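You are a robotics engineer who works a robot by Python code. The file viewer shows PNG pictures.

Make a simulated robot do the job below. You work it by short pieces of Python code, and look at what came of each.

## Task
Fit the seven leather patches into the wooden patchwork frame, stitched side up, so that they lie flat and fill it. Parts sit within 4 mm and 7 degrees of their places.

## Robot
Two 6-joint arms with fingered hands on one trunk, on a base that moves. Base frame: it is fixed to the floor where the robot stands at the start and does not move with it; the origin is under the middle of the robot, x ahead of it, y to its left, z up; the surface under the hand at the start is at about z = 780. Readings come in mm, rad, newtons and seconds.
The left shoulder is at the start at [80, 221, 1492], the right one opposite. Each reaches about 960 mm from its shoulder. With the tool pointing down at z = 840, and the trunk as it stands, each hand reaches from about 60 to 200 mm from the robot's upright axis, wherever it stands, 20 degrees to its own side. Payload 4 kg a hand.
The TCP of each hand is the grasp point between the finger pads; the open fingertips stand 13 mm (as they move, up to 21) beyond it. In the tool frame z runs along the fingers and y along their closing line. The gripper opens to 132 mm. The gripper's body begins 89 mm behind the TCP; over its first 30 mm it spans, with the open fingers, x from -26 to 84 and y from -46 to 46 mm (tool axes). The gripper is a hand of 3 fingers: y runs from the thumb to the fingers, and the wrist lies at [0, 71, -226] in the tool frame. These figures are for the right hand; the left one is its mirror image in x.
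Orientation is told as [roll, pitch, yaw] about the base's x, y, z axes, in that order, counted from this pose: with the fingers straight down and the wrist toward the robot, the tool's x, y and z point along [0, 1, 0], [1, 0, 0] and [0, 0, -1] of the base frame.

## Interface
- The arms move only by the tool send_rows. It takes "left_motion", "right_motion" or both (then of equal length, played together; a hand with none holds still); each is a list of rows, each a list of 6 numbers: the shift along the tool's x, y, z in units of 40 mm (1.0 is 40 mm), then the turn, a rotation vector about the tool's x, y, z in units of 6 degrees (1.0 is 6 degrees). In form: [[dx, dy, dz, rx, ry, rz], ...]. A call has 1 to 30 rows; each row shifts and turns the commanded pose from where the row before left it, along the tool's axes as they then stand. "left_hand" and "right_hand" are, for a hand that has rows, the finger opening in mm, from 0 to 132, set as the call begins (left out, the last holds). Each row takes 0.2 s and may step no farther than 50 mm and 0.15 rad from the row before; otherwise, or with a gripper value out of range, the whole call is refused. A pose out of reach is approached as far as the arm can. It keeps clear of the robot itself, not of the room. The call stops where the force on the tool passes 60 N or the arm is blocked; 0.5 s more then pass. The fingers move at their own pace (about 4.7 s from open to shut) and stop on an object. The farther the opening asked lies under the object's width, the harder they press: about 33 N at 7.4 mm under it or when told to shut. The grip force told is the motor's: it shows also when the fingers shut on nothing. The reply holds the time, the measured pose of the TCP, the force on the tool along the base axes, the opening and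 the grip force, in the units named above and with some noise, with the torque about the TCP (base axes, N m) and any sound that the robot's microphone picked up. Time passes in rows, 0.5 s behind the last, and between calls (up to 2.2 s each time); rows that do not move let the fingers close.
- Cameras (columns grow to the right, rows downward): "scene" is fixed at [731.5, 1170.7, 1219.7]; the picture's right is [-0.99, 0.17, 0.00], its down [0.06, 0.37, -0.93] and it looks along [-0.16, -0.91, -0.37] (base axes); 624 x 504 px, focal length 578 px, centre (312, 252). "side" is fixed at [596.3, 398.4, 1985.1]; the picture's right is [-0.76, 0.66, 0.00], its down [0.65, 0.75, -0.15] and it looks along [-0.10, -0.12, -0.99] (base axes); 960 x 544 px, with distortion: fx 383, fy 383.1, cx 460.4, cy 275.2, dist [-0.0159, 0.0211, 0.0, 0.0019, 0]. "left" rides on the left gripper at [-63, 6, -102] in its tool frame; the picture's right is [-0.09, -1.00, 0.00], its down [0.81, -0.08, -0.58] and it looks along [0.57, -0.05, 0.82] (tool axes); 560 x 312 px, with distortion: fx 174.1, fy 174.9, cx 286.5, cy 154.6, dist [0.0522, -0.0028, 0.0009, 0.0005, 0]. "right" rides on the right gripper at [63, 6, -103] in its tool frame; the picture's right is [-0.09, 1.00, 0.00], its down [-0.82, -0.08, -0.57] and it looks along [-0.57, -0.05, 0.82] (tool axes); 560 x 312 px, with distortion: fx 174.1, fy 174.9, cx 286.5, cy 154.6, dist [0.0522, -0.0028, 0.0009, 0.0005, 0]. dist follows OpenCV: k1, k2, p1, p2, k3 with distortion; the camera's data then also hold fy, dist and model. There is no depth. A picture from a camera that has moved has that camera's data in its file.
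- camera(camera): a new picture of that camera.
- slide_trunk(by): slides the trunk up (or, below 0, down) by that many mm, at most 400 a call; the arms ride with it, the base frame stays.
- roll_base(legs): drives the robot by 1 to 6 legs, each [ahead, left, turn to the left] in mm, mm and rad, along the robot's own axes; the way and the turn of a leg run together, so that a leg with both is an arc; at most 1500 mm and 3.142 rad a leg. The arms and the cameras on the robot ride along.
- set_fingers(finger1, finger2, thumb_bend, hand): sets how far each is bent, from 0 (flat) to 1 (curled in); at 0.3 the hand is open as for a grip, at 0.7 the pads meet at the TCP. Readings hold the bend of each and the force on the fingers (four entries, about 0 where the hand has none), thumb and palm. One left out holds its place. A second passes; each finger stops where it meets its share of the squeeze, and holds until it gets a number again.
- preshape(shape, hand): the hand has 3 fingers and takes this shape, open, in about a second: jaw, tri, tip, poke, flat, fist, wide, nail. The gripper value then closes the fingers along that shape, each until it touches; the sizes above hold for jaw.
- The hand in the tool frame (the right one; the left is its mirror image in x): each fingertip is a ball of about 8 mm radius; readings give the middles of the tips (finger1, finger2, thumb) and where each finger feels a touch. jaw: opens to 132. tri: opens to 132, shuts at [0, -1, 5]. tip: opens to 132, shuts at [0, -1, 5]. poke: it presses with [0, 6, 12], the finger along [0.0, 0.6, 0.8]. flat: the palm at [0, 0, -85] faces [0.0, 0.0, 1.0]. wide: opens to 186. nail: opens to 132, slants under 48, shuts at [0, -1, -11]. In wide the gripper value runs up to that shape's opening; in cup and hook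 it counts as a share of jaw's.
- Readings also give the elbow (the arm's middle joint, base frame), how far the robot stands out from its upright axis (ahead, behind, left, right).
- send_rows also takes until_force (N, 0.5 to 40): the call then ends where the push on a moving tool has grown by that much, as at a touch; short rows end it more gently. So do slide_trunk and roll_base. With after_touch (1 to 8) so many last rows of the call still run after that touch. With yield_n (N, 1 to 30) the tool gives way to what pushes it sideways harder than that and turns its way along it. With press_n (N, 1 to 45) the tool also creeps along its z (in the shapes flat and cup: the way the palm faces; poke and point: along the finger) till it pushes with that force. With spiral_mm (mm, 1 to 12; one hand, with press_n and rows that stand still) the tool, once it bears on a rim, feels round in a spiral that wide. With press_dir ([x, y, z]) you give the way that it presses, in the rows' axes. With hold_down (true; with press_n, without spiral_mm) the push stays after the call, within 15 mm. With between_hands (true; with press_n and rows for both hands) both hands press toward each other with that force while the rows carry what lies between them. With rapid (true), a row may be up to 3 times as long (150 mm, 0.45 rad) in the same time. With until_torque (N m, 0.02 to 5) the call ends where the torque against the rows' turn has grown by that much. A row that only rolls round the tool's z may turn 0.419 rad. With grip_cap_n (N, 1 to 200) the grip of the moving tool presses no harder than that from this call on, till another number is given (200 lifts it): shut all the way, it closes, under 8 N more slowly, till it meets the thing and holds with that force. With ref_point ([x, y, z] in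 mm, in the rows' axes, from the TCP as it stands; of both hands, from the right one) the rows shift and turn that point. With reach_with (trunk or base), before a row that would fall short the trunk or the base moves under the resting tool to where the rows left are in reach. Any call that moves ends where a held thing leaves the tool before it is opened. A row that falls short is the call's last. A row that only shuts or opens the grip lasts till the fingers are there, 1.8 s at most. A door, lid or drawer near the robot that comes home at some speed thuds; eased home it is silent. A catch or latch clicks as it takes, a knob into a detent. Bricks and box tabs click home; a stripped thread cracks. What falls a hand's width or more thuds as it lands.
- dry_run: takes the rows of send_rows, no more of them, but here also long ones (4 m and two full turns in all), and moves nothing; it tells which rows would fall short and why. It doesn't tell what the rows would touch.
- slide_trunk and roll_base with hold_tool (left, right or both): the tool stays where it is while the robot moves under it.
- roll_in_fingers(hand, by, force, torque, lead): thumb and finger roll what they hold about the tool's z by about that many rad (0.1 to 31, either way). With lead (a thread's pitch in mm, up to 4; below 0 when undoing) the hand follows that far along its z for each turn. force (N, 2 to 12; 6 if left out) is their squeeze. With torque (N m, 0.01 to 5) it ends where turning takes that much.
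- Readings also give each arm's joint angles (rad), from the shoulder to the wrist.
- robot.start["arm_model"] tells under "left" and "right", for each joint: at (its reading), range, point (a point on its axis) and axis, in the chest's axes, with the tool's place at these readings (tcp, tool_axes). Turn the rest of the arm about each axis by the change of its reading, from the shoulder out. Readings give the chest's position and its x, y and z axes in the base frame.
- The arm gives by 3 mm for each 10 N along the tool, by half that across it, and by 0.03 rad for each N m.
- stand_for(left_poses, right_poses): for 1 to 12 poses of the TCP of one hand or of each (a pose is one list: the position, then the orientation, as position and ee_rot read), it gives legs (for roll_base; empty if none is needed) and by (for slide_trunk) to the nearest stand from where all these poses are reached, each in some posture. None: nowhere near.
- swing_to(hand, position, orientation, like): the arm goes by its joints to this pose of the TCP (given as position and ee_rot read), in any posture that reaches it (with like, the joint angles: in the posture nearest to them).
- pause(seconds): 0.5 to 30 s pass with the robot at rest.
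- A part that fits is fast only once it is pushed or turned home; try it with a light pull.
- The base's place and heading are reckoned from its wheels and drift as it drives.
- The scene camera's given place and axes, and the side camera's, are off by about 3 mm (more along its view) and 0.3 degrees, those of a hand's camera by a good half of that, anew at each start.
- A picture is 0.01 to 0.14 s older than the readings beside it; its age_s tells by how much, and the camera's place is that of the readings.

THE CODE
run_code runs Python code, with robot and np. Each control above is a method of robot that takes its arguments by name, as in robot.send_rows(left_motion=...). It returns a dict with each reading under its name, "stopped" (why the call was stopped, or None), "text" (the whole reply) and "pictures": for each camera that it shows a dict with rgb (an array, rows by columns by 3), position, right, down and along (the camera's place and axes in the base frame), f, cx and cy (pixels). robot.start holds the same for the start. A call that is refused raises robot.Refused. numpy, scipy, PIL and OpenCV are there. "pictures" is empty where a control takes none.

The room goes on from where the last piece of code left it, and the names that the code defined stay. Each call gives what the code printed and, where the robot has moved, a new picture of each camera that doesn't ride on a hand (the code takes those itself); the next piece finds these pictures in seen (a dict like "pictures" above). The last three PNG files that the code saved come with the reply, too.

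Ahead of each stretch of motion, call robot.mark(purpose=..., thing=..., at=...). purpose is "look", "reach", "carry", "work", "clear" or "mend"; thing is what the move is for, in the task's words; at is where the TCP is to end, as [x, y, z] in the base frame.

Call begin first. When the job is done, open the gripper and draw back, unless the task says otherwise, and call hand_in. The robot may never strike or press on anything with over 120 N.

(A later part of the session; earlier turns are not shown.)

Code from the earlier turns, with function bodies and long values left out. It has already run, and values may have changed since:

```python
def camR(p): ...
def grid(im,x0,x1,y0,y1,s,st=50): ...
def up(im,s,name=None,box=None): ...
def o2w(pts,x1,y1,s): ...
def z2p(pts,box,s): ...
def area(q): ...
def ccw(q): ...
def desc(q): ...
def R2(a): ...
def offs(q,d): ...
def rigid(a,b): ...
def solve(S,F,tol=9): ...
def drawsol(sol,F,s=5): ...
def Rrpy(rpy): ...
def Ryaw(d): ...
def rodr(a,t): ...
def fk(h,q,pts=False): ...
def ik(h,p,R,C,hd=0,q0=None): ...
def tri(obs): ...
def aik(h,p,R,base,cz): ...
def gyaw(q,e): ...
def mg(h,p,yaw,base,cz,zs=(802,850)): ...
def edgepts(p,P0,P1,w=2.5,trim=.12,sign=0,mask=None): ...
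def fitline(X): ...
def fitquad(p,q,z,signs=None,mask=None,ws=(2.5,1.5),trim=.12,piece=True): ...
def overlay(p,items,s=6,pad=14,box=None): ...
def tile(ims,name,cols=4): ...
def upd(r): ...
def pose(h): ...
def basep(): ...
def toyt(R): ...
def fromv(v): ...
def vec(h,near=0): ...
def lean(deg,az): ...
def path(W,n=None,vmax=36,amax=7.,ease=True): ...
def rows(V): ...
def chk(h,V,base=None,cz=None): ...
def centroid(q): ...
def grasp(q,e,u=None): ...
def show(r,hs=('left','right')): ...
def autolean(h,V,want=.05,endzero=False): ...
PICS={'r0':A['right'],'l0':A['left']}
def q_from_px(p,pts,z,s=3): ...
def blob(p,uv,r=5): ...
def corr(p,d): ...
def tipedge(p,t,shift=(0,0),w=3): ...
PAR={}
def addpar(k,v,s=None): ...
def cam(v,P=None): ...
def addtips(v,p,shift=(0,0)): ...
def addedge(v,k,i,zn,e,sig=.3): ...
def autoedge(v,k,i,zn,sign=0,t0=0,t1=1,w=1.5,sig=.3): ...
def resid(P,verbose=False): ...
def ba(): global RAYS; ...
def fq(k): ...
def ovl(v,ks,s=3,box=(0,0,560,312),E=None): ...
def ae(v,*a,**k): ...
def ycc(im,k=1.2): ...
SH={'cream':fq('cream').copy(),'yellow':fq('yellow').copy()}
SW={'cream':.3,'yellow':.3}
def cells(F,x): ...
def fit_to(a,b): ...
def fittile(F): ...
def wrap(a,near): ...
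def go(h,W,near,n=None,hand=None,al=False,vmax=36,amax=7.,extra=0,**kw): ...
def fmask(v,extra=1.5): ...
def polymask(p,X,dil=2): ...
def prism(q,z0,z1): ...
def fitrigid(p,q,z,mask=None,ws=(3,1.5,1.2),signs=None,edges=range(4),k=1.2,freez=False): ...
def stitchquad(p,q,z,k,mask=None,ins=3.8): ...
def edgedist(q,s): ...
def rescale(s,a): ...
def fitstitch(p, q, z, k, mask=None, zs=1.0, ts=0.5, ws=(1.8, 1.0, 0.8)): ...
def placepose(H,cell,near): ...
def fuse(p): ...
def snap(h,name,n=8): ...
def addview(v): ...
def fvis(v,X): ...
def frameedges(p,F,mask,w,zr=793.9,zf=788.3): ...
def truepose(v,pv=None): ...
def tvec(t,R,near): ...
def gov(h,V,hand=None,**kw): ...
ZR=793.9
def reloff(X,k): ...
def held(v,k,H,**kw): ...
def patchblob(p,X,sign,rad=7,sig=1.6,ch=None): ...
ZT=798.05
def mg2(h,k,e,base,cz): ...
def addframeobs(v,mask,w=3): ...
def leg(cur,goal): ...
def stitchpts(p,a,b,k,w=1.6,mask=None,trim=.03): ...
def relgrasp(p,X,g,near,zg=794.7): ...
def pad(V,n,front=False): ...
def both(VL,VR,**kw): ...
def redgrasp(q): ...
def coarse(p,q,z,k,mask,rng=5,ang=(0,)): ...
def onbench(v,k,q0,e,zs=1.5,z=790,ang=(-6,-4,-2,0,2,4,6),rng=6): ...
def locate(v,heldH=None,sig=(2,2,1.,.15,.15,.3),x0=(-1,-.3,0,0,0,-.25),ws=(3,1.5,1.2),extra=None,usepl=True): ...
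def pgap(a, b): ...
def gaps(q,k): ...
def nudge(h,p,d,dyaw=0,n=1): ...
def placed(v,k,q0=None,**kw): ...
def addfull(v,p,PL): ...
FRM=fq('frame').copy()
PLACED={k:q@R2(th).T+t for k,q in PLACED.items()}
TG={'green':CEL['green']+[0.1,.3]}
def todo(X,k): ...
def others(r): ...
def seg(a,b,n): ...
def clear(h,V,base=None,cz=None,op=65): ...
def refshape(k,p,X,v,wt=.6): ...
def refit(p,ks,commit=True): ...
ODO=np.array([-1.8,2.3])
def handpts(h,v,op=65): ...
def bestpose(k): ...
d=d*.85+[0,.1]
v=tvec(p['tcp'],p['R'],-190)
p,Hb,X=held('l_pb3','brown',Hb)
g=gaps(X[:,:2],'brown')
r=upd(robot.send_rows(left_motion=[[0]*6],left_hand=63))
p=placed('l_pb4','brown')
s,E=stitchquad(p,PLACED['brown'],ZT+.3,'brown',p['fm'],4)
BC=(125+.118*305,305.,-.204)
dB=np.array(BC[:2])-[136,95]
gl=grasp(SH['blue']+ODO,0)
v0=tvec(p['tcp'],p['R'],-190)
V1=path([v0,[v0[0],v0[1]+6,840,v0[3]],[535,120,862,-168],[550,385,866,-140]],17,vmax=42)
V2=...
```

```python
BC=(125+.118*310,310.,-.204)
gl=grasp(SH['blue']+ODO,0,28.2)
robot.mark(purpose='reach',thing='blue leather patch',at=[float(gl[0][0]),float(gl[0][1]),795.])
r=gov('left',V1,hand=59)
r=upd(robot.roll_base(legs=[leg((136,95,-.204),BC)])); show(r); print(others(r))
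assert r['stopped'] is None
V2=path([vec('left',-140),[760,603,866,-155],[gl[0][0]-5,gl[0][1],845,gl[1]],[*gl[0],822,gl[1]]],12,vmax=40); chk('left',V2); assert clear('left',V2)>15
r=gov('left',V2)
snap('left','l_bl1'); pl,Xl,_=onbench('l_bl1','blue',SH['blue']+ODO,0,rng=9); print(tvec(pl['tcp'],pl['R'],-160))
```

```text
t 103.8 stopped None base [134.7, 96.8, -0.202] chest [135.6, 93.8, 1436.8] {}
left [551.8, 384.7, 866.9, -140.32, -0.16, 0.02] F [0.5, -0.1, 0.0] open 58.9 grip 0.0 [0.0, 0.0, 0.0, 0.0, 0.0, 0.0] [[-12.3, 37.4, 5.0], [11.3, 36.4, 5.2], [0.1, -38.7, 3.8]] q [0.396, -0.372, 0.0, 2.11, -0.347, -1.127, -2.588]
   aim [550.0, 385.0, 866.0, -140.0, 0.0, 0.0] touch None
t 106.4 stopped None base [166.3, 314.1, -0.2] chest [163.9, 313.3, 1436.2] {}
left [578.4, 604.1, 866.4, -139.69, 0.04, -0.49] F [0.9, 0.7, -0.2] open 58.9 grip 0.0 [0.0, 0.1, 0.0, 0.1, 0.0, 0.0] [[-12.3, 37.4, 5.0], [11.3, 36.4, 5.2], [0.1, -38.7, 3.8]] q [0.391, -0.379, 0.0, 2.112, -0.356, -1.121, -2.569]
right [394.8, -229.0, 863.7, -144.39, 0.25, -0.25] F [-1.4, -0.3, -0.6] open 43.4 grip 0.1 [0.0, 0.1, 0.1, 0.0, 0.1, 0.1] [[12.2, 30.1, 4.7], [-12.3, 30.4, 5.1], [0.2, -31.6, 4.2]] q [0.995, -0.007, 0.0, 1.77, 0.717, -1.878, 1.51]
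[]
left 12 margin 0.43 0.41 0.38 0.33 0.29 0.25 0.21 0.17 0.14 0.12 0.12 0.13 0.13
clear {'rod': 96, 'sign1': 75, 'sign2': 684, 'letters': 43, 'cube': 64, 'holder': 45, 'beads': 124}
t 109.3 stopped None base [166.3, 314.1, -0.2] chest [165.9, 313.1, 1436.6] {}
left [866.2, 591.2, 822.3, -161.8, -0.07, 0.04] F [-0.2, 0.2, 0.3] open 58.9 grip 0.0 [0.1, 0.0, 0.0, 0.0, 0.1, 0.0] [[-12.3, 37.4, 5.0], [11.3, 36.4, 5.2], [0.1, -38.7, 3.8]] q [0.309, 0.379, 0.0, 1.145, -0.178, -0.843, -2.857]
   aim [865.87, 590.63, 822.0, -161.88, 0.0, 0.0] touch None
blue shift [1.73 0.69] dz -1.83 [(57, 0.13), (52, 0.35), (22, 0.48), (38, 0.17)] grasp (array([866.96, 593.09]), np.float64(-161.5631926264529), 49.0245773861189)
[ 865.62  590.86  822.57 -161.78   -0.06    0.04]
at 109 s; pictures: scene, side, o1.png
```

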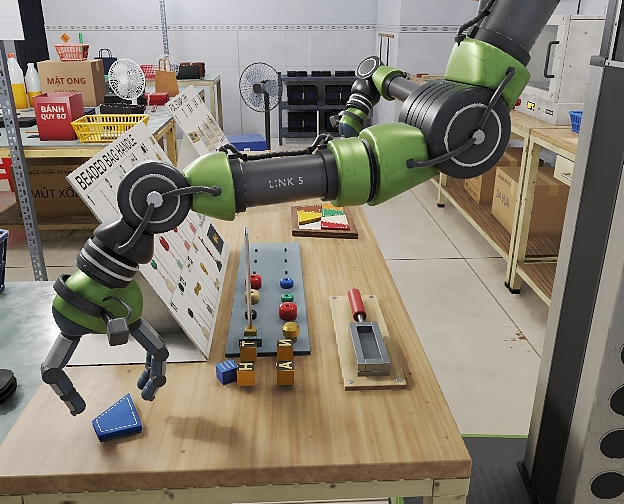

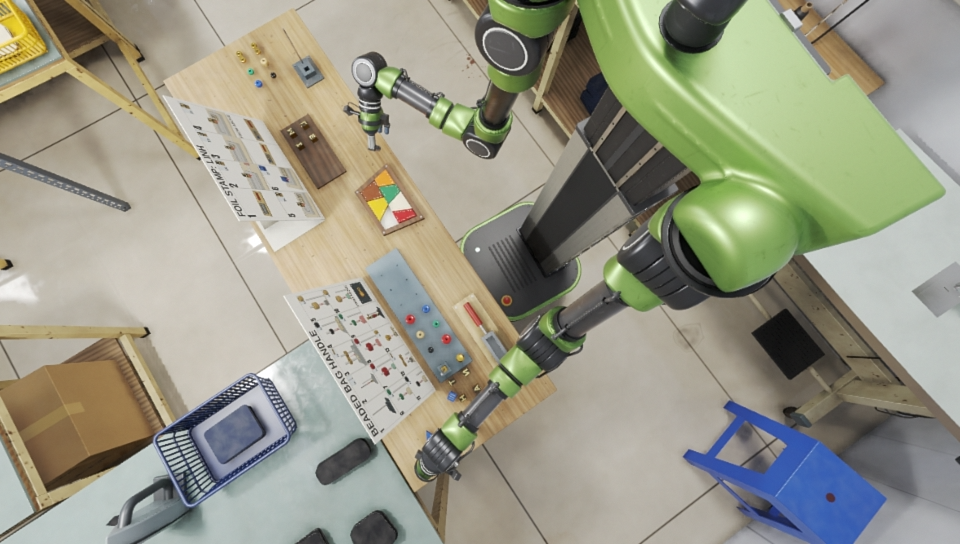

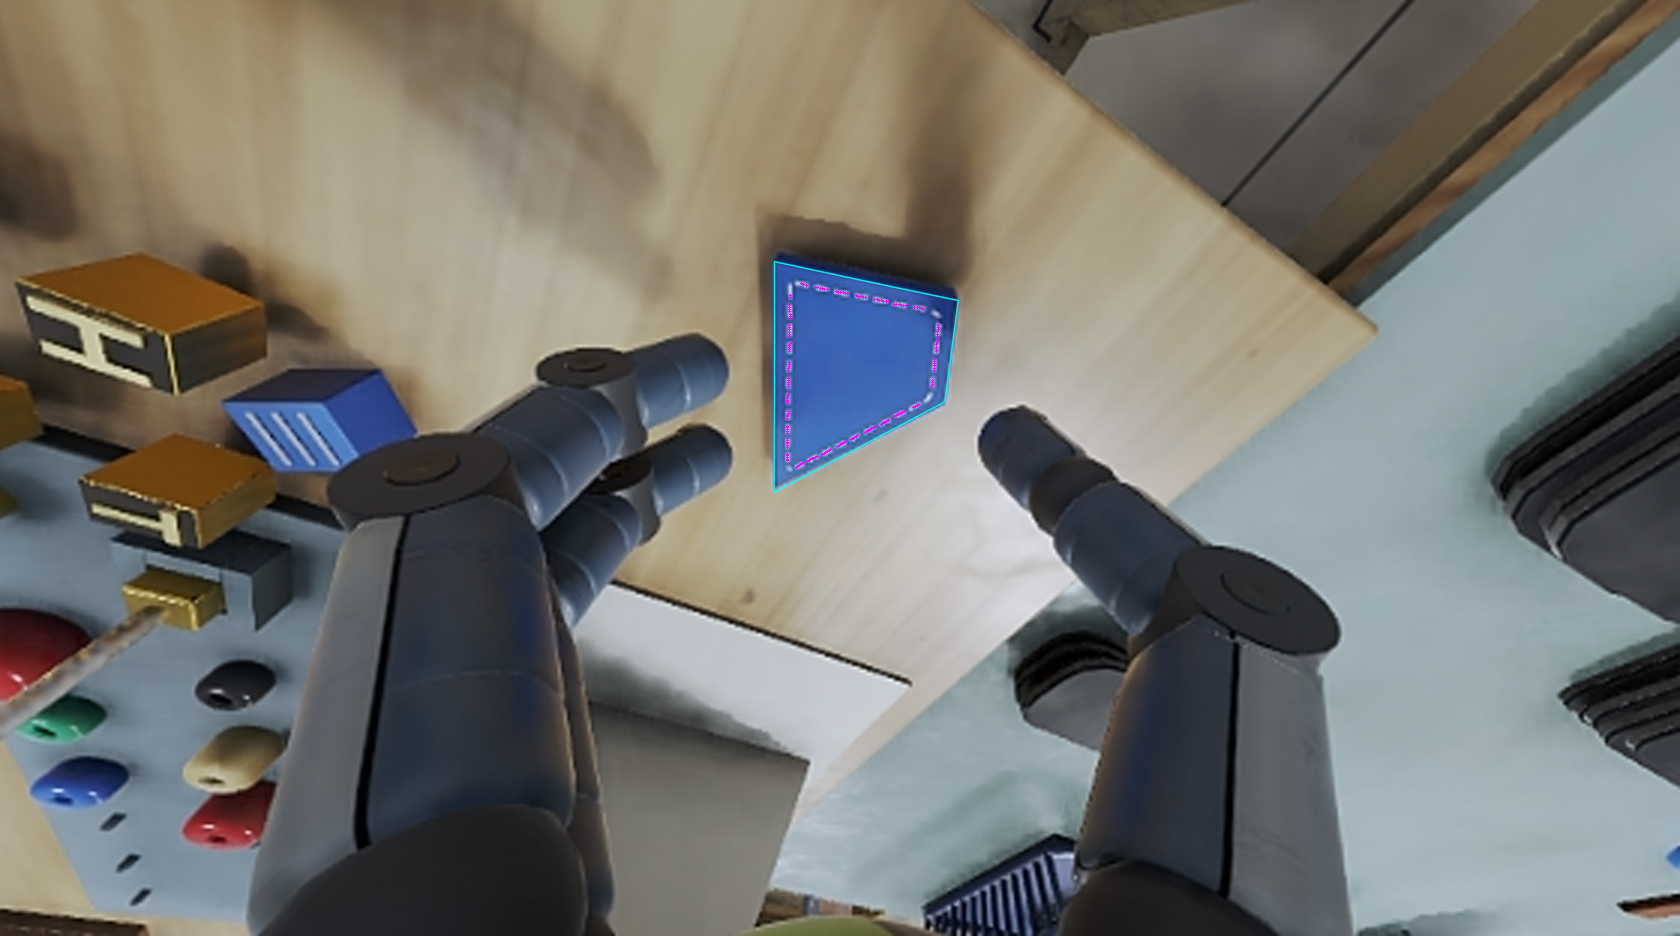

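```python
SW['blue']=5; XT,CEL=fittile(FRM)
s,E=stitchquad(pl,Xl[:,:2],Xl[:,2].mean()+.3,'blue',fmask('l_bl1'),4)
best=[]
for f_ in np.arange(.975,1.016,.005):
    q=offs(rescale(s,area(s)*f_**2),4); best.append((np.abs(fit_to(q,CEL['blue'])-CEL['blue']).max(),f_))
f_=min(best)[1]; print(min(best),desc(offs(s,4))[:2],desc(CEL['blue'])[:2])
SH['blue']=offs(rescale(s,area(s)*f_**2),4); SW['blue']=.4
pl,Xl,_=onbench('l_bl1','blue',Xl[:,:2],0); print(grasp(SH['blue'],0)[3]); ub=min(grasp(SH['blue'],0)[3][1],grasp(SH['blue'],0)[3][3]-6)
gl=grasp(Xl[:,:2],0,ub)
r=gov('left',path(relgrasp(pl,Xl,gl,-160,795.4),5))
snap('left','l_bl2'); pl,Xl,_=onbench('l_bl2','blue',Xl[:,:2],0); Hl=(Xl-pl['tcp'])@pl['R']; print(Hl)
assert 3.8<Hl[:,2].mean()<6.2 and r['left_force'][2]<2.5 and Hl[2,0]>4
r=upd(robot.send_rows(left_motion=[[0]*6],left_hand=0,grip_cap_n=8)); show(r,('left',)); print(r.get('left_touch'))
snap('left','l_bl3'); pl,Xl,_=onbench('l_bl3','blue',Xl[:,:2],0); Hl=(Xl-pl['tcp'])@pl['R']; print(Hl)
```

```text
gaps [0.3, 0.8] {'blue': 0.9, 'yellow': 0.1, 'brown': 0.1, 'red': 0.1, 'cream': 0.1, 'green': 0.1, 'orange': 0.1}
(np.float64(0.21869182834884526), np.float64(0.985)) (array([71.74, 61.2 , 30.73, 47.15]), array([ 84.29,  53.5 , 122.25,  99.96])) (array([70.67, 60.65, 29.91, 46.62]), array([ 84.19,  53.43, 122.11, 100.27]))
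blue shift [-0.54  0.39] dz 0.05 [(61, 0.11), (57, 0.09), (23, 0.11), (38, 0.08)] grasp (array([866.65, 593.14]), np.float64(-162.0677798999266), 47.98440641449227)
[26.9  28.89  4.63 34.9  70.85]
t 110.7 stopped None base [166.3, 314.1, -0.2] chest [165.9, 313.1, 1436.6] {}
left [868.1, 592.2, 795.4, -162.26, -0.11, -0.03] F [0.6, -0.5, -0.2] open 58.9 grip 0.1 [0.1, 0.1, 0.1, 0.0, 0.0, 0.0] [[-12.3, 37.4, 5.0], [11.3, 36.4, 5.2], [0.1, -38.7, 3.8]] q [0.312, 0.403, 0.0, 1.028, -0.185, -0.75, -2.852]
   aim [867.33, 591.26, 795.45, -162.07, 0.0, 0.0] touch None
blue shift [0.12 0.42] dz 0.53 [(62, 0.1), (53, 0.09), (24, 0.1), (36, 0.11)] grasp (array([866.77, 593.56]), np.float64(-162.16161173477565), 47.98440467020378)
[[-27.77  23.95   5.09]
 [ 43.08  23.89   5.18]
 [  7.09 -24.66   5.09]
 [-23.17 -22.38   5.06]]
t 111.9 stopped None base [166.3, 314.1, -0.2] chest [165.9, 313.2, 1436.6] {}
left [867.9, 592.3, 795.1, -162.26, -0.11, -0.03] F [-1.1, -0.4, -0.6] open 45.7 grip 7.9 [3.3, 3.3, 0.0, 0.0, 6.6, 0.0] [[-11.6, 31.1, 5.4], [11.4, 30.8, 4.9], [-0.2, -30.7, 3.2]] q [0.312, 0.403, 0.0, 1.028, -0.185, -0.749, -2.852]
[[-10.9, 24.4, 5.4], [11.7, 23.0, 5.0], [0.9, -24.4, 4.1]]
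blue shift [ 0.07 -0.05] dz 1.0 [(57, 0.07), (56, 0.11), (24, 0.2), (39, 0.13)] grasp (array([866.84, 593.5 ]), np.float64(-162.54539156983344), 47.984391306277054)
[[-27.69  23.55   4.3 ]
 [ 43.15  23.96   4.45]
 [  7.49 -24.83   4.31]
 [-22.79 -22.75   4.25]]
at 112 s; pictures: scene, side, o1.png
```

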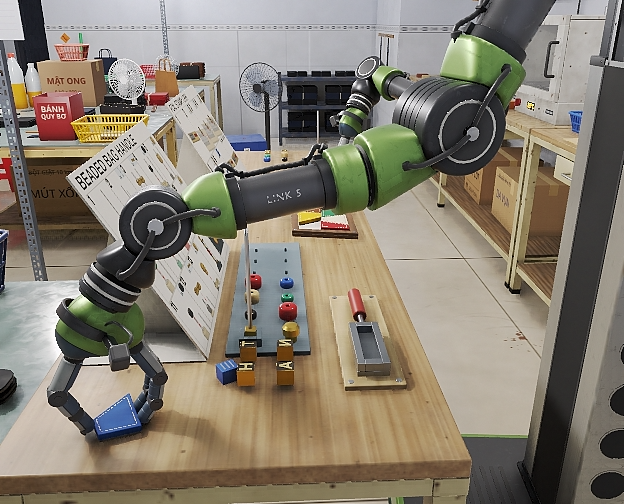

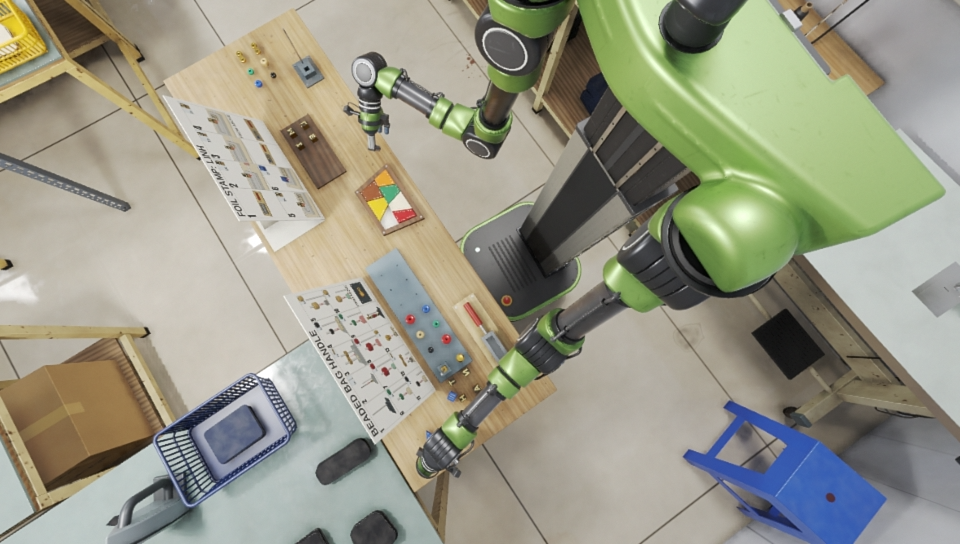

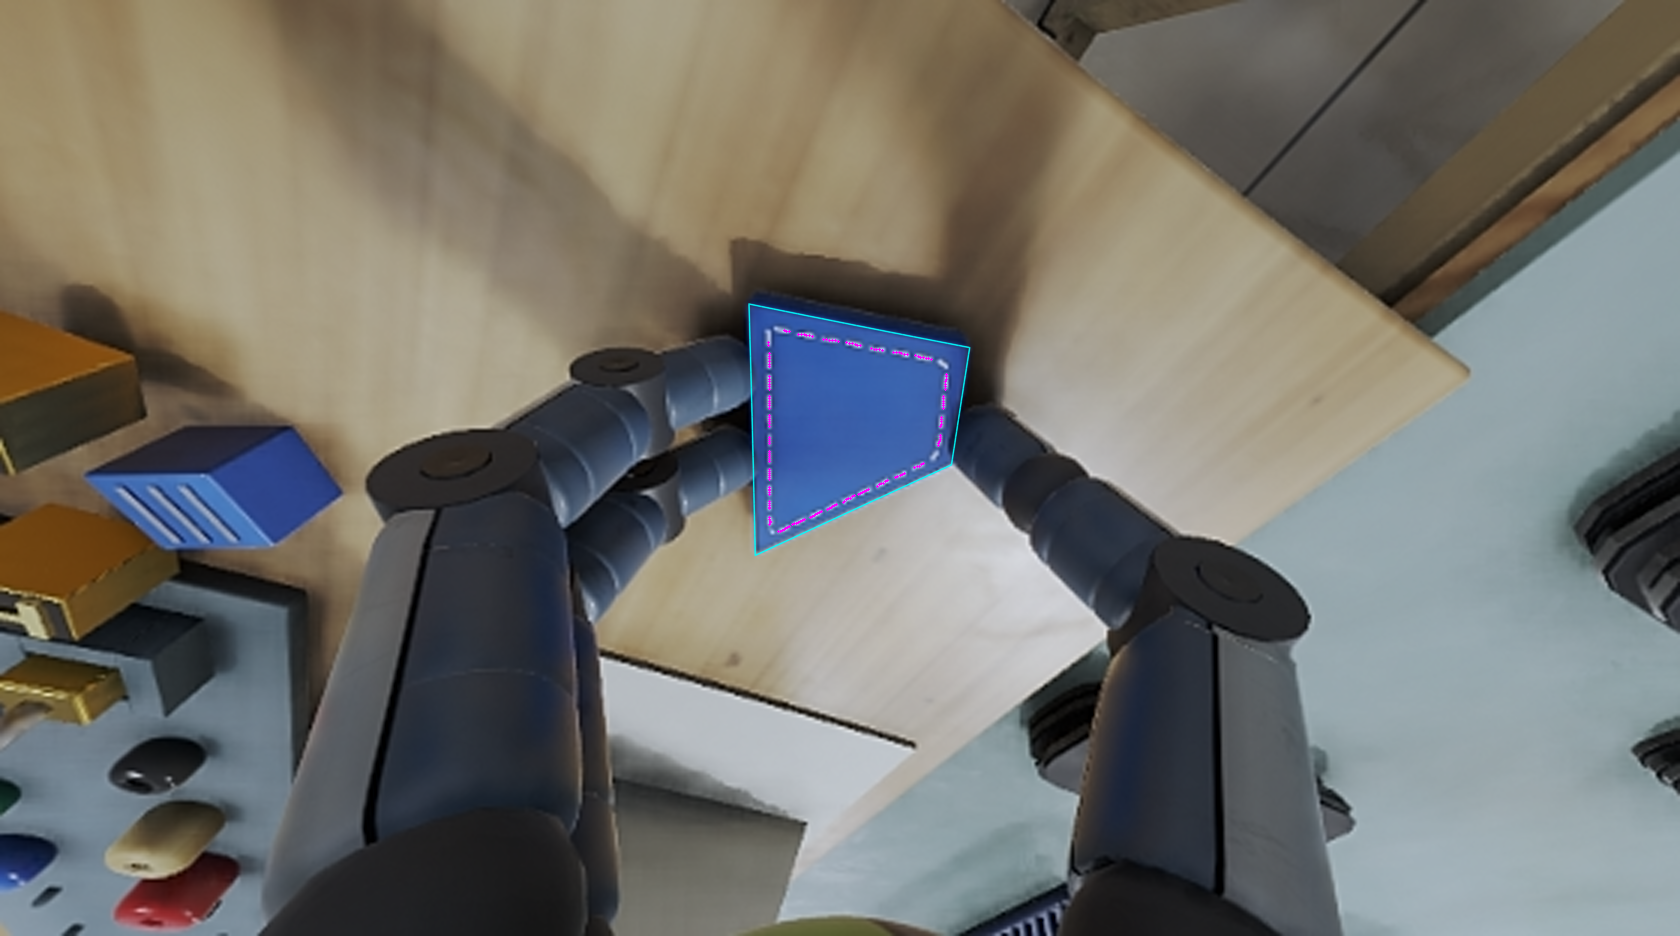

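```python
XT,CEL=fittile(FRM); TG['blue']=bestpose('blue')
tp,yw=placepose(Hl,TG['blue'],-190); tp=tp+[2,0]; print(tp,yw)
v0=tvec(pl['tcp'],pl['R'],-160)
V=path([v0,[v0[0]-3,v0[1]+1,828,v0[3]],[760,603,864,-154],[600,545,866,-144],[560,300,858,-165],[tp[0]+2,tp[1]+25,846,yw+2],[*tp,833,yw],[*tp,819,yw]],27,vmax=42); chk('left',V); HOLD=True; assert clear('left',V,op=48)>15
rr=np.array(rows(V)); print(np.linalg.norm(rr[:,:3],axis=1).max()*40,np.radians(np.linalg.norm(rr[:,3:],axis=1).max()*6))
robot.mark(purpose='carry',thing='blue leather patch',at=[float(tp[0]),float(tp[1]),814.])
r=gov('left',V)
snap('left','l_pl1'); pp=PICS['l_pl1']; pm=corr(pp,PAR['m_left'])
tile([overlay(pm,[(FRM,ZR,None),(Hl@pp['R'].T+pp['tcp'],0,None)]+[(q,ZT,None) for q in PLACED.values()],3,box=(0,0,560,312))],'o1.png')
snap('right','r_w1'); pm=corr(PICS['r_w1'],PAR['m_right'])
tile([overlay(pm,[(FRM,ZR,None)],3,box=(0,0,560,312))],'o2.png')
```

```text
gaps [0.43, 0.75] {'blue': 0.1, 'yellow': 0.1, 'brown': 0.1, 'red': 0.1, 'cream': 0.1, 'green': 0.1, 'orange': 0.2}
blue best [ 0.14  0.16 -0.15] {'cream': 1.95, 'red': 0.64, 'green': 1.74, 'yellow': 0.67, 'wallFar': 0.93, 'wallL': 0.85}
[536.31 -32.59] -191.12605547875944
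left 27 margin 0.14 0.13 0.11 0.13 0.16 0.20 0.25 0.31 0.39 0.48 0.45 0.44 0.45 0.47 0.50 0.54 0.57 0.55 0.54 0.55 0.56 0.58 0.61 0.65 0.71 0.68 0.57 0.54
clear {'rod': 60, 'sign1': 68, 'sign2': 165, 'letters': 38, 'cube': 55, 'holder': 32, 'beads': 35}
37.81904843375005 0.06414476159452095
t 118.2 stopped None base [166.3, 314.1, -0.2] chest [165.6, 312.4, 1437.7] {}
left [539.6, -33.4, 817.5, 168.91, 0.05, -0.07] F [-0.4, -0.4, 0.4] open 45.5 grip 7.6 [3.4, 3.7, 0.0, 0.0, 7.1, 0.1] [[-11.6, 31.1, 5.4], [11.4, 30.8, 4.9], [-0.2, -30.7, 3.2]] q [-1.038, 0.564, 0.0, 0.833, -0.674, -1.105, -1.869]
   aim [536.31, -32.59, 819.0, -191.13, 0.0, 0.0] touch [[-12.0, 24.0, 5.0], [11.8, 23.9, 4.4], [1.1, -23.6, 4.4]]
at 118 s; pictures: scene, side, o1.png, o2.png
```

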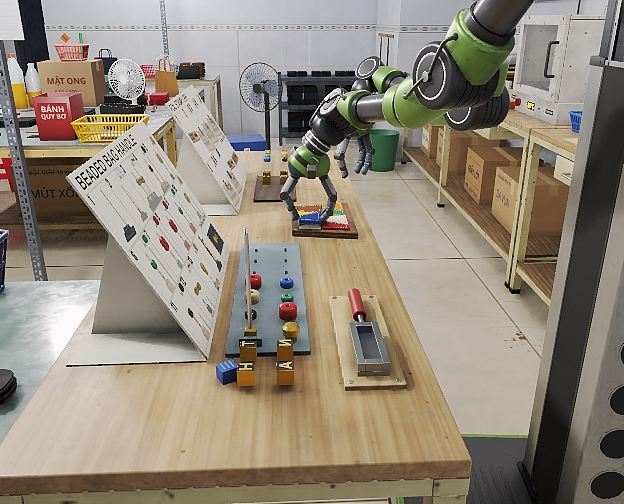

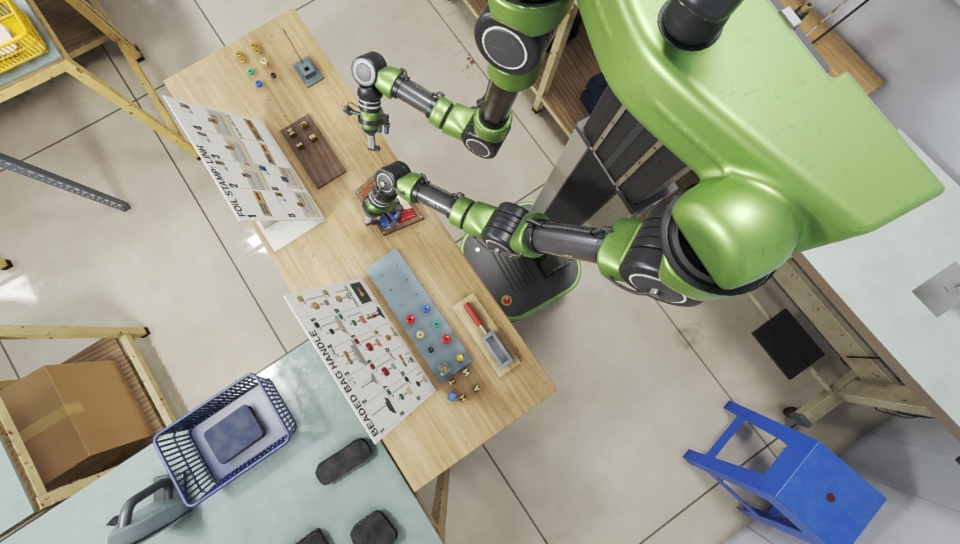

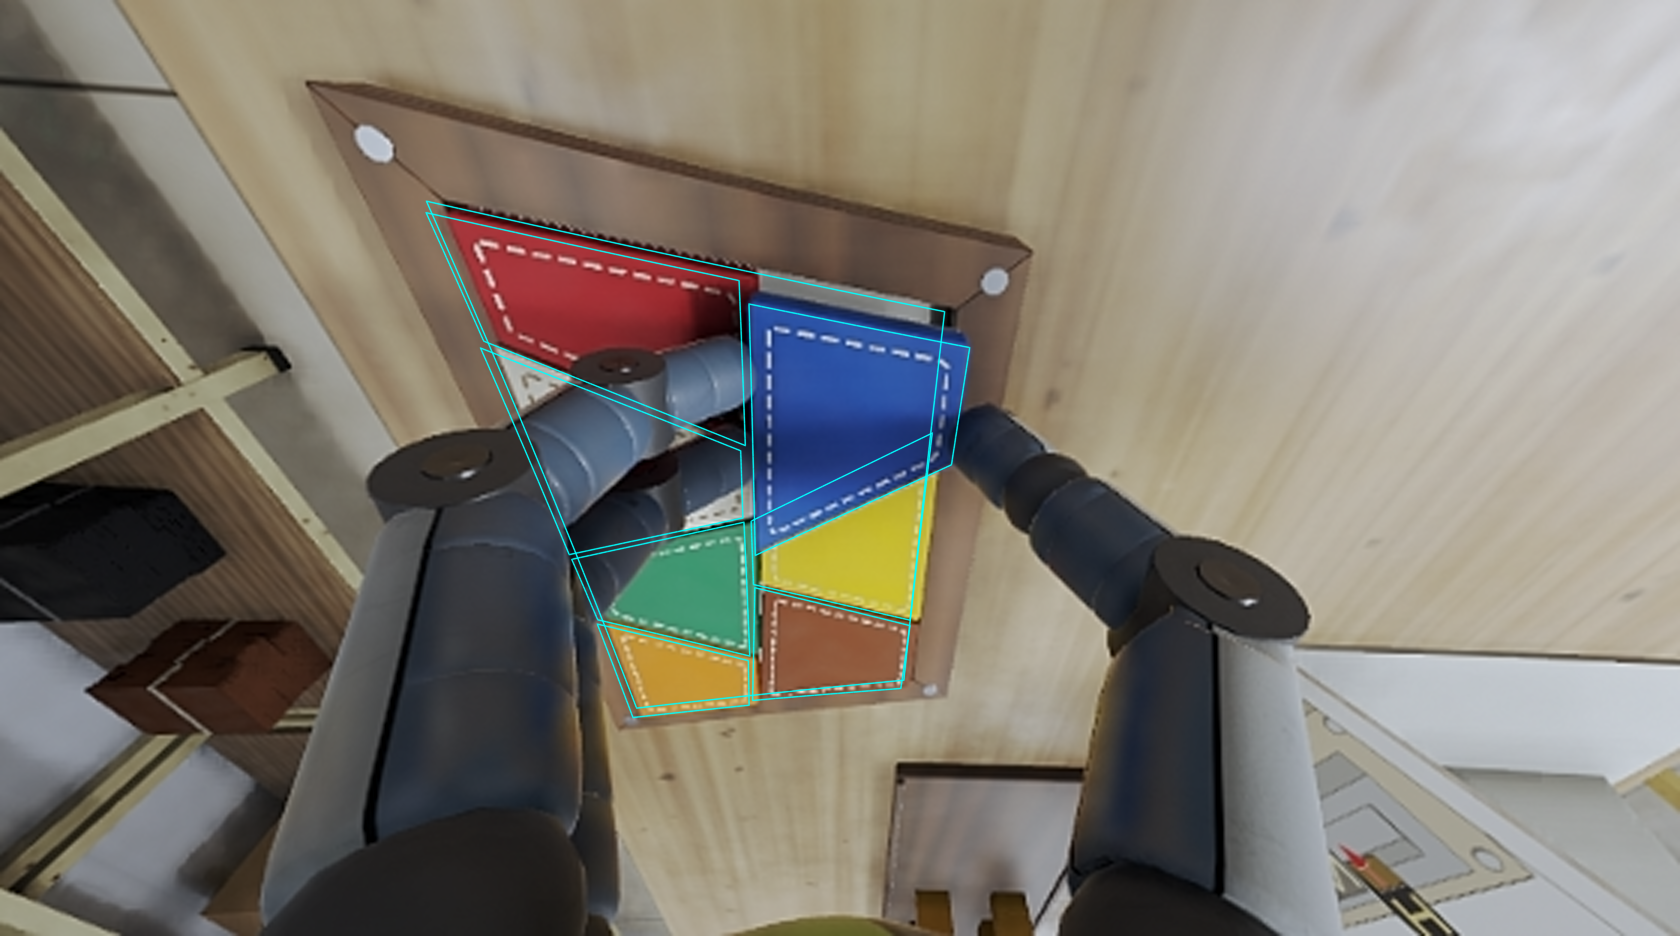

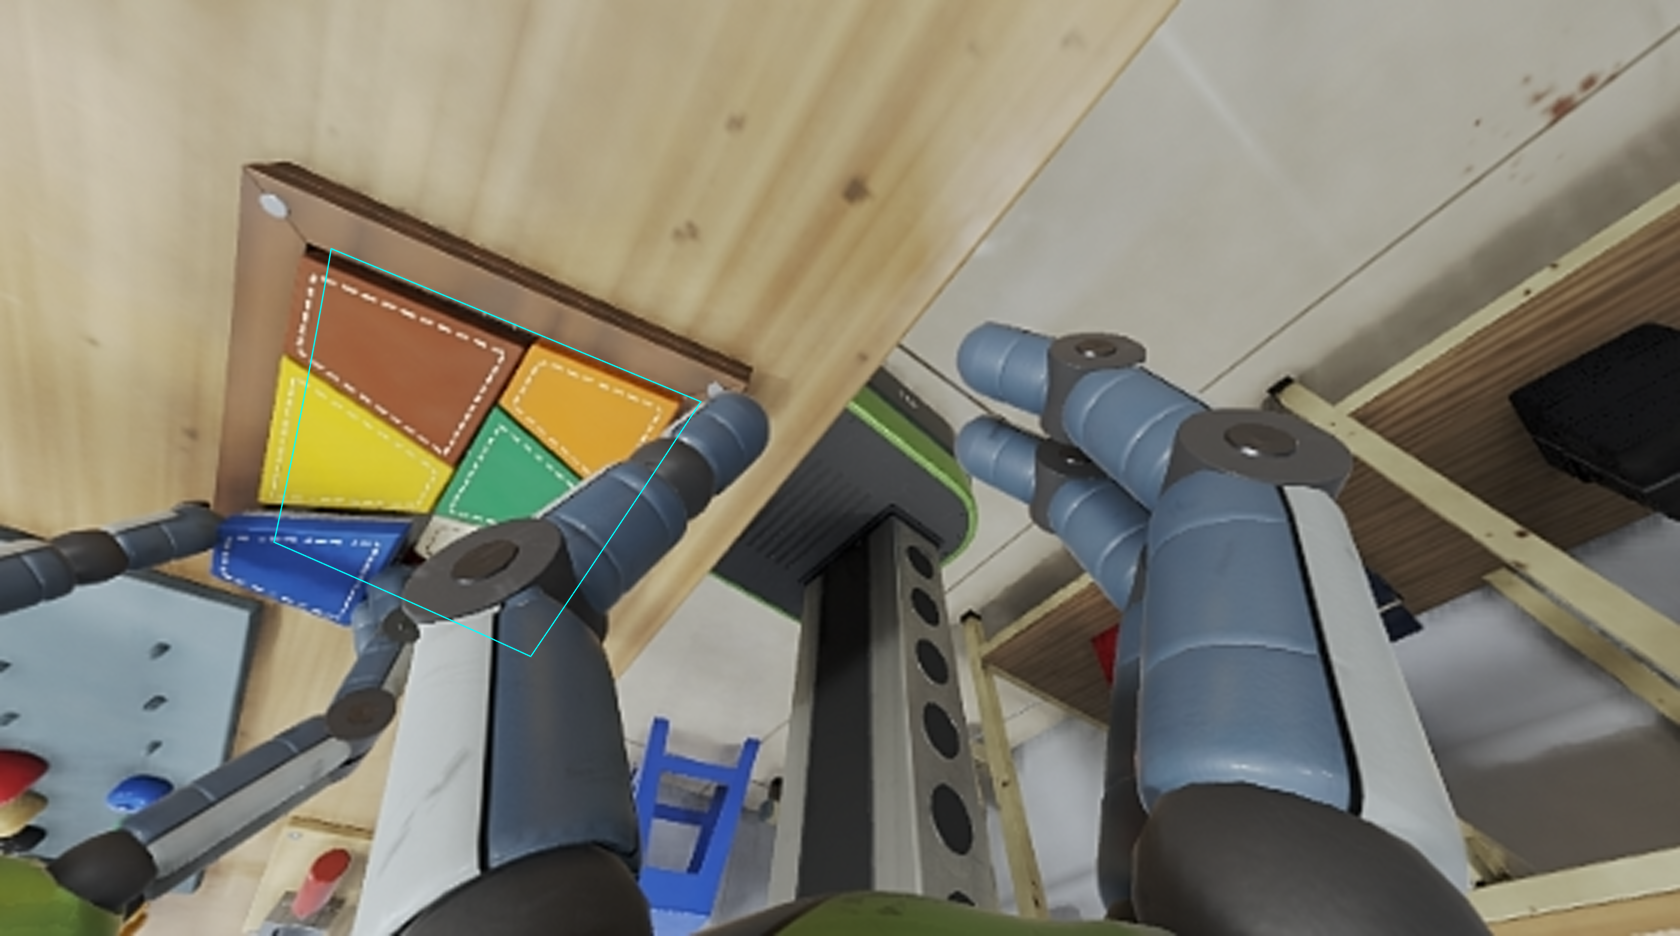

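```python
import inspect
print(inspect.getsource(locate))
p,Hl2,X=held('l_pl1','blue',Hl,x0=(-2.5,-.5,0,0,0,-.3), sig=(3,3,1,.15,.15,.5))
print(Hl2, todo(X,'blue'), gaps(X[:,:2],'blue'))
refit(p,['red','cream','yellow','green','brown','orange'],commit=False)
```

```text
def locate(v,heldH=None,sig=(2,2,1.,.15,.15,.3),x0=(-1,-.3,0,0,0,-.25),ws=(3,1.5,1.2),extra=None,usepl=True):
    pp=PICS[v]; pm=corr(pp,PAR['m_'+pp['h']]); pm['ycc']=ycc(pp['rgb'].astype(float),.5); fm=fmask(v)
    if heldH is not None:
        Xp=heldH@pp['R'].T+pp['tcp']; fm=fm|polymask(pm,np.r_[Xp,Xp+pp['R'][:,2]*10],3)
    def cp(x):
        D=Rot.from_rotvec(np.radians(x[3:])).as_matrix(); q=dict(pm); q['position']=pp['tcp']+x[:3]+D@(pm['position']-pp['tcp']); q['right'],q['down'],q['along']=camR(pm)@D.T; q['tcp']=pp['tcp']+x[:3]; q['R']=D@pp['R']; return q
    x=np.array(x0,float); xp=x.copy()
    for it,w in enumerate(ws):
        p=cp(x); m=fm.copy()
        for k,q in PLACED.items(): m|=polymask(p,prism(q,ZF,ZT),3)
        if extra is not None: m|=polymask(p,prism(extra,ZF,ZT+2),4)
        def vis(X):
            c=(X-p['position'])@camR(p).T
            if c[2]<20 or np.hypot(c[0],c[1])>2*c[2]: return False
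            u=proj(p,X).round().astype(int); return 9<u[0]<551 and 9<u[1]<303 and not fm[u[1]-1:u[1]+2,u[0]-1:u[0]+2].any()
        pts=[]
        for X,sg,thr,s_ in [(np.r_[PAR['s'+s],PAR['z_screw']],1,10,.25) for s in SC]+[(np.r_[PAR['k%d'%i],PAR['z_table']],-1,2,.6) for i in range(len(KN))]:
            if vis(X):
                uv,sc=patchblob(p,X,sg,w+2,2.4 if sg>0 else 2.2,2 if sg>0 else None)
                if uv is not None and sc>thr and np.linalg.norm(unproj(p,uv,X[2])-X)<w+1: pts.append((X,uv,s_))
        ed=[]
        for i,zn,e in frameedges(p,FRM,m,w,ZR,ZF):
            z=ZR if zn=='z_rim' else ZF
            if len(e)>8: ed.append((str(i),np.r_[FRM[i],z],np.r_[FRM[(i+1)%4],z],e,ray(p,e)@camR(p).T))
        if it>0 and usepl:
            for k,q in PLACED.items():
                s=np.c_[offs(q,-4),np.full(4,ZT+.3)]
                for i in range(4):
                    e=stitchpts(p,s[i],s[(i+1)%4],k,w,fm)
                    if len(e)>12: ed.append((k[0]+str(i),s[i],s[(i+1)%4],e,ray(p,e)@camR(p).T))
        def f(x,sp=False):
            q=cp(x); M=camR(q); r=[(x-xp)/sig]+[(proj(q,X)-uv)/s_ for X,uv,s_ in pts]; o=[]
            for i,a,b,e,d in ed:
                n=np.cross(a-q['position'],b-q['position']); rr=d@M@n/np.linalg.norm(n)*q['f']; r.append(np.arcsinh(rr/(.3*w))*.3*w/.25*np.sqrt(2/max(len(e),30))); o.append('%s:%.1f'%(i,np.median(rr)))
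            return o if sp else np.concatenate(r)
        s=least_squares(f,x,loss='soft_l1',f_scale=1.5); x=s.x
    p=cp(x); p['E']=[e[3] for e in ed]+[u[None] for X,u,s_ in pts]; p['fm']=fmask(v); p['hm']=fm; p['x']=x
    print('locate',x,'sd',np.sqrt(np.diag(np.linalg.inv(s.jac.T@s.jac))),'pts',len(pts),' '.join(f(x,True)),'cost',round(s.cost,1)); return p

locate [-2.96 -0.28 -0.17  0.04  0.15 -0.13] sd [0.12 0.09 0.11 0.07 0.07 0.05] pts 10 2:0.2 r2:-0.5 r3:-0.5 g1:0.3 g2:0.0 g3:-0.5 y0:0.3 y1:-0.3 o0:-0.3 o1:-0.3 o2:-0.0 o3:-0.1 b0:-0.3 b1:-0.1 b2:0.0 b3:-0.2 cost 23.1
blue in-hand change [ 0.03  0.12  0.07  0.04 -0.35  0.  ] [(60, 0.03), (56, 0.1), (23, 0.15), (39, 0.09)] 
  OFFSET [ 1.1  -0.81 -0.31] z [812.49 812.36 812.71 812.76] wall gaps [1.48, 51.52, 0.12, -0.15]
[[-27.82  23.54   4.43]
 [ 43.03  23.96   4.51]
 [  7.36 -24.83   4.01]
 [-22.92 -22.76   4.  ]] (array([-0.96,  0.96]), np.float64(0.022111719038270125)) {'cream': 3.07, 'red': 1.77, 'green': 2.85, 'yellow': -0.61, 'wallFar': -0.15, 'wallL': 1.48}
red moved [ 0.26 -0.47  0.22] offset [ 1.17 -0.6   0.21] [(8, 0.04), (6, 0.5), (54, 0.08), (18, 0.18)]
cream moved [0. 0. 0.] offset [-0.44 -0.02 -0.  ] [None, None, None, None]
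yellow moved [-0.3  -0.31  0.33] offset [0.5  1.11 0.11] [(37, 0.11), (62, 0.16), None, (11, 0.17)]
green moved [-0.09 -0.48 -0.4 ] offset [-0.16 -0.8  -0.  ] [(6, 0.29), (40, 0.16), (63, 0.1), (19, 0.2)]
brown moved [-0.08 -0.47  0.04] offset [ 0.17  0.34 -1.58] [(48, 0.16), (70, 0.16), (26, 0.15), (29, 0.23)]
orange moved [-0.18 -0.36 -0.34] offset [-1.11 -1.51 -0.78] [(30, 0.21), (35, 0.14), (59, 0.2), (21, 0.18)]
at 118 s; pictures: o1.png
```

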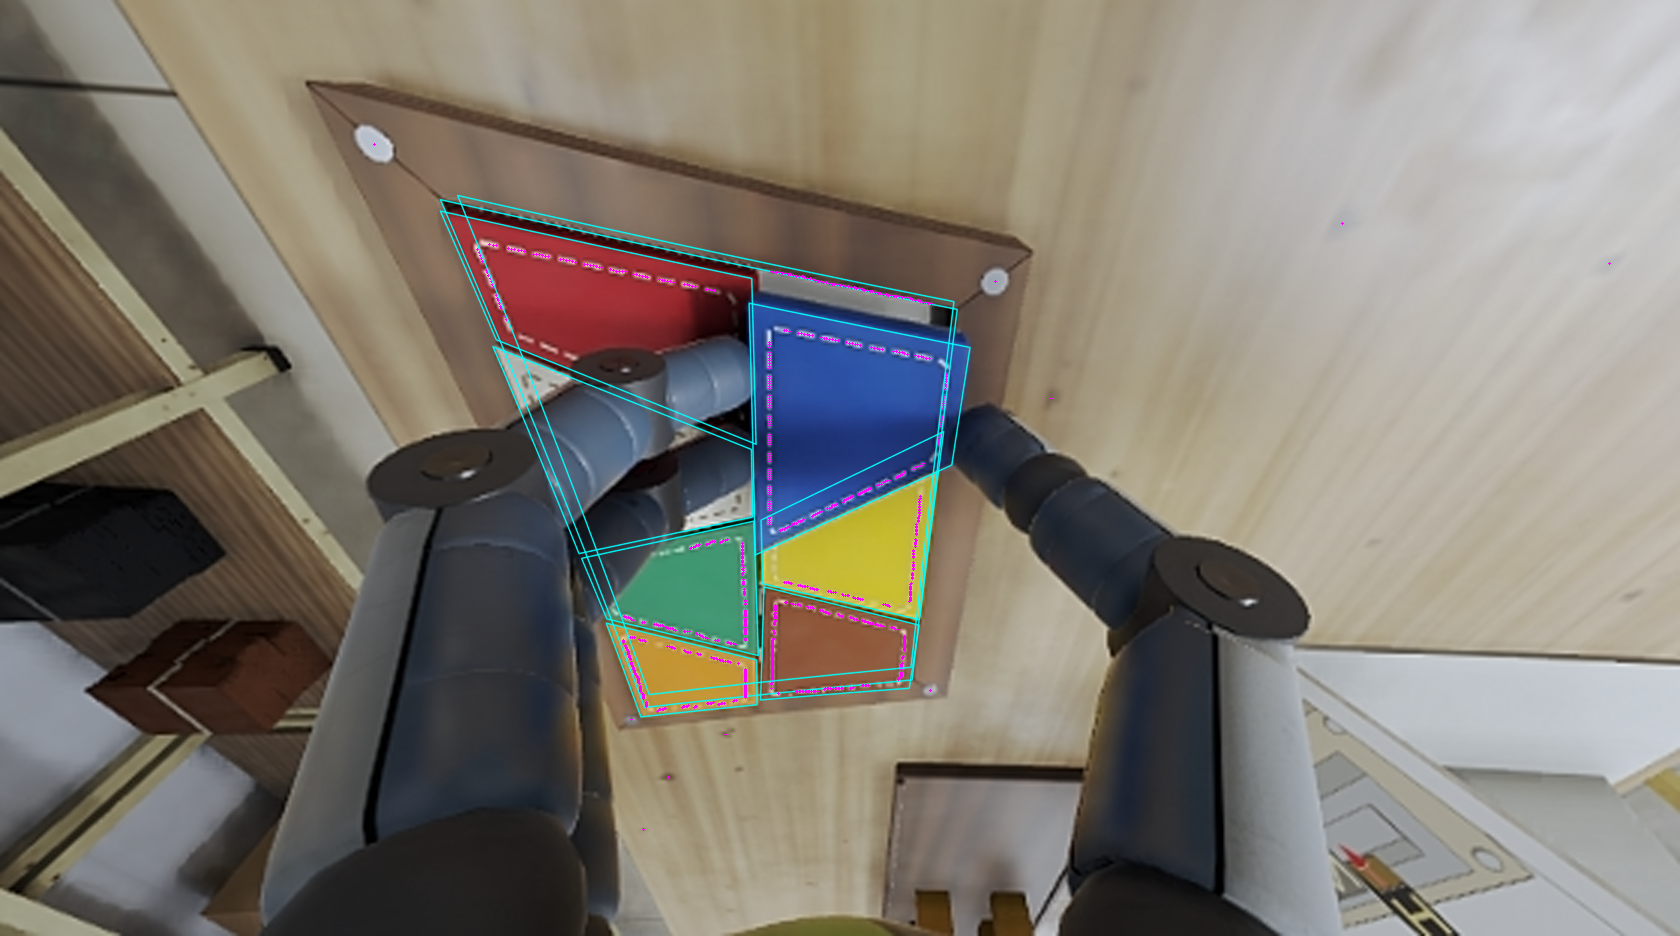

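```python
Hl=Hl2; pL=p; XL=X
pr=locate('r_w1',None,x0=(-6,0,0,0,0,-.3),sig=(4,4,1.5,.2,.2,.7),ws=(5,3,1.5,1.2),extra=X[:,:2])
Xr,E,x,info=fitstitch(pr,XL[:,:2],XL[:,2].mean(),'blue',pr['fm'],zs=.3,ts=.4); print(x,info,reloff(Xr,'blue'),Xr[:,2],gaps(Xr[:,:2],'blue'))
refit(pr,['red','cream','yellow','green','brown','orange'],commit=False)
tile([overlay(pr,[(Xr,0,E),(FRM,ZR,pr['E'])]+[(q,ZT,None) for q in PLACED.values()],3,box=(0,0,560,312))],'o1.png')
```

```text
locate [-6.22 -0.78 -1.86 -0.   -0.31 -0.35] sd [0.26 0.34 0.41 0.14 0.15 0.08] pts 7 g1:-0.1 g2:0.1 y0:-0.0 y1:-0.1 y2:-0.2 y3:-0.1 o0:-0.0 o1:0.2 o3:-0.3 b0:0.1 b1:0.0 b2:-0.5 b3:-0.2 cost 15.2
[ 0.24  0.37  0.06 -0.11 -0.47  0.36] [(64, 0.1), (35, 0.2), (30, 0.08), (24, 0.08)] [ 1.34 -0.41  0.06] [812.46 812.48 812.88 812.85] {'cream': 3.35, 'red': 1.89, 'green': 3.28, 'yellow': -0.62, 'wallFar': -0.21, 'wallL': 1.07}
red moved [0. 0. 0.] offset [ 0.91 -0.12 -0.02] [None, None, None, None]
cream moved [0. 0. 0.] offset [-0.44 -0.02 -0.  ] [None, None, None, None]
yellow moved [-0.03 -0.04  0.04] offset [ 0.77  1.4  -0.18] [(49, 0.09), (92, 0.08), (22, 0.24), (29, 0.14)]
green moved [ 0.16  0.2  -0.51] offset [ 0.1  -0.11 -0.12] [None, (17, 0.14), (66, 0.11), None]
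brown moved [0.01 0.45 0.21] offset [ 0.26  1.27 -1.41] [(54, 0.18), (76, 0.1), (56, 0.15), (37, 0.12)]
orange moved [ 0.06  0.39 -0.28] offset [-0.86 -0.76 -0.72] [(29, 0.1), (22, 0.13), None, (38, 0.12)]
at 118 s; pictures: o1.png
```

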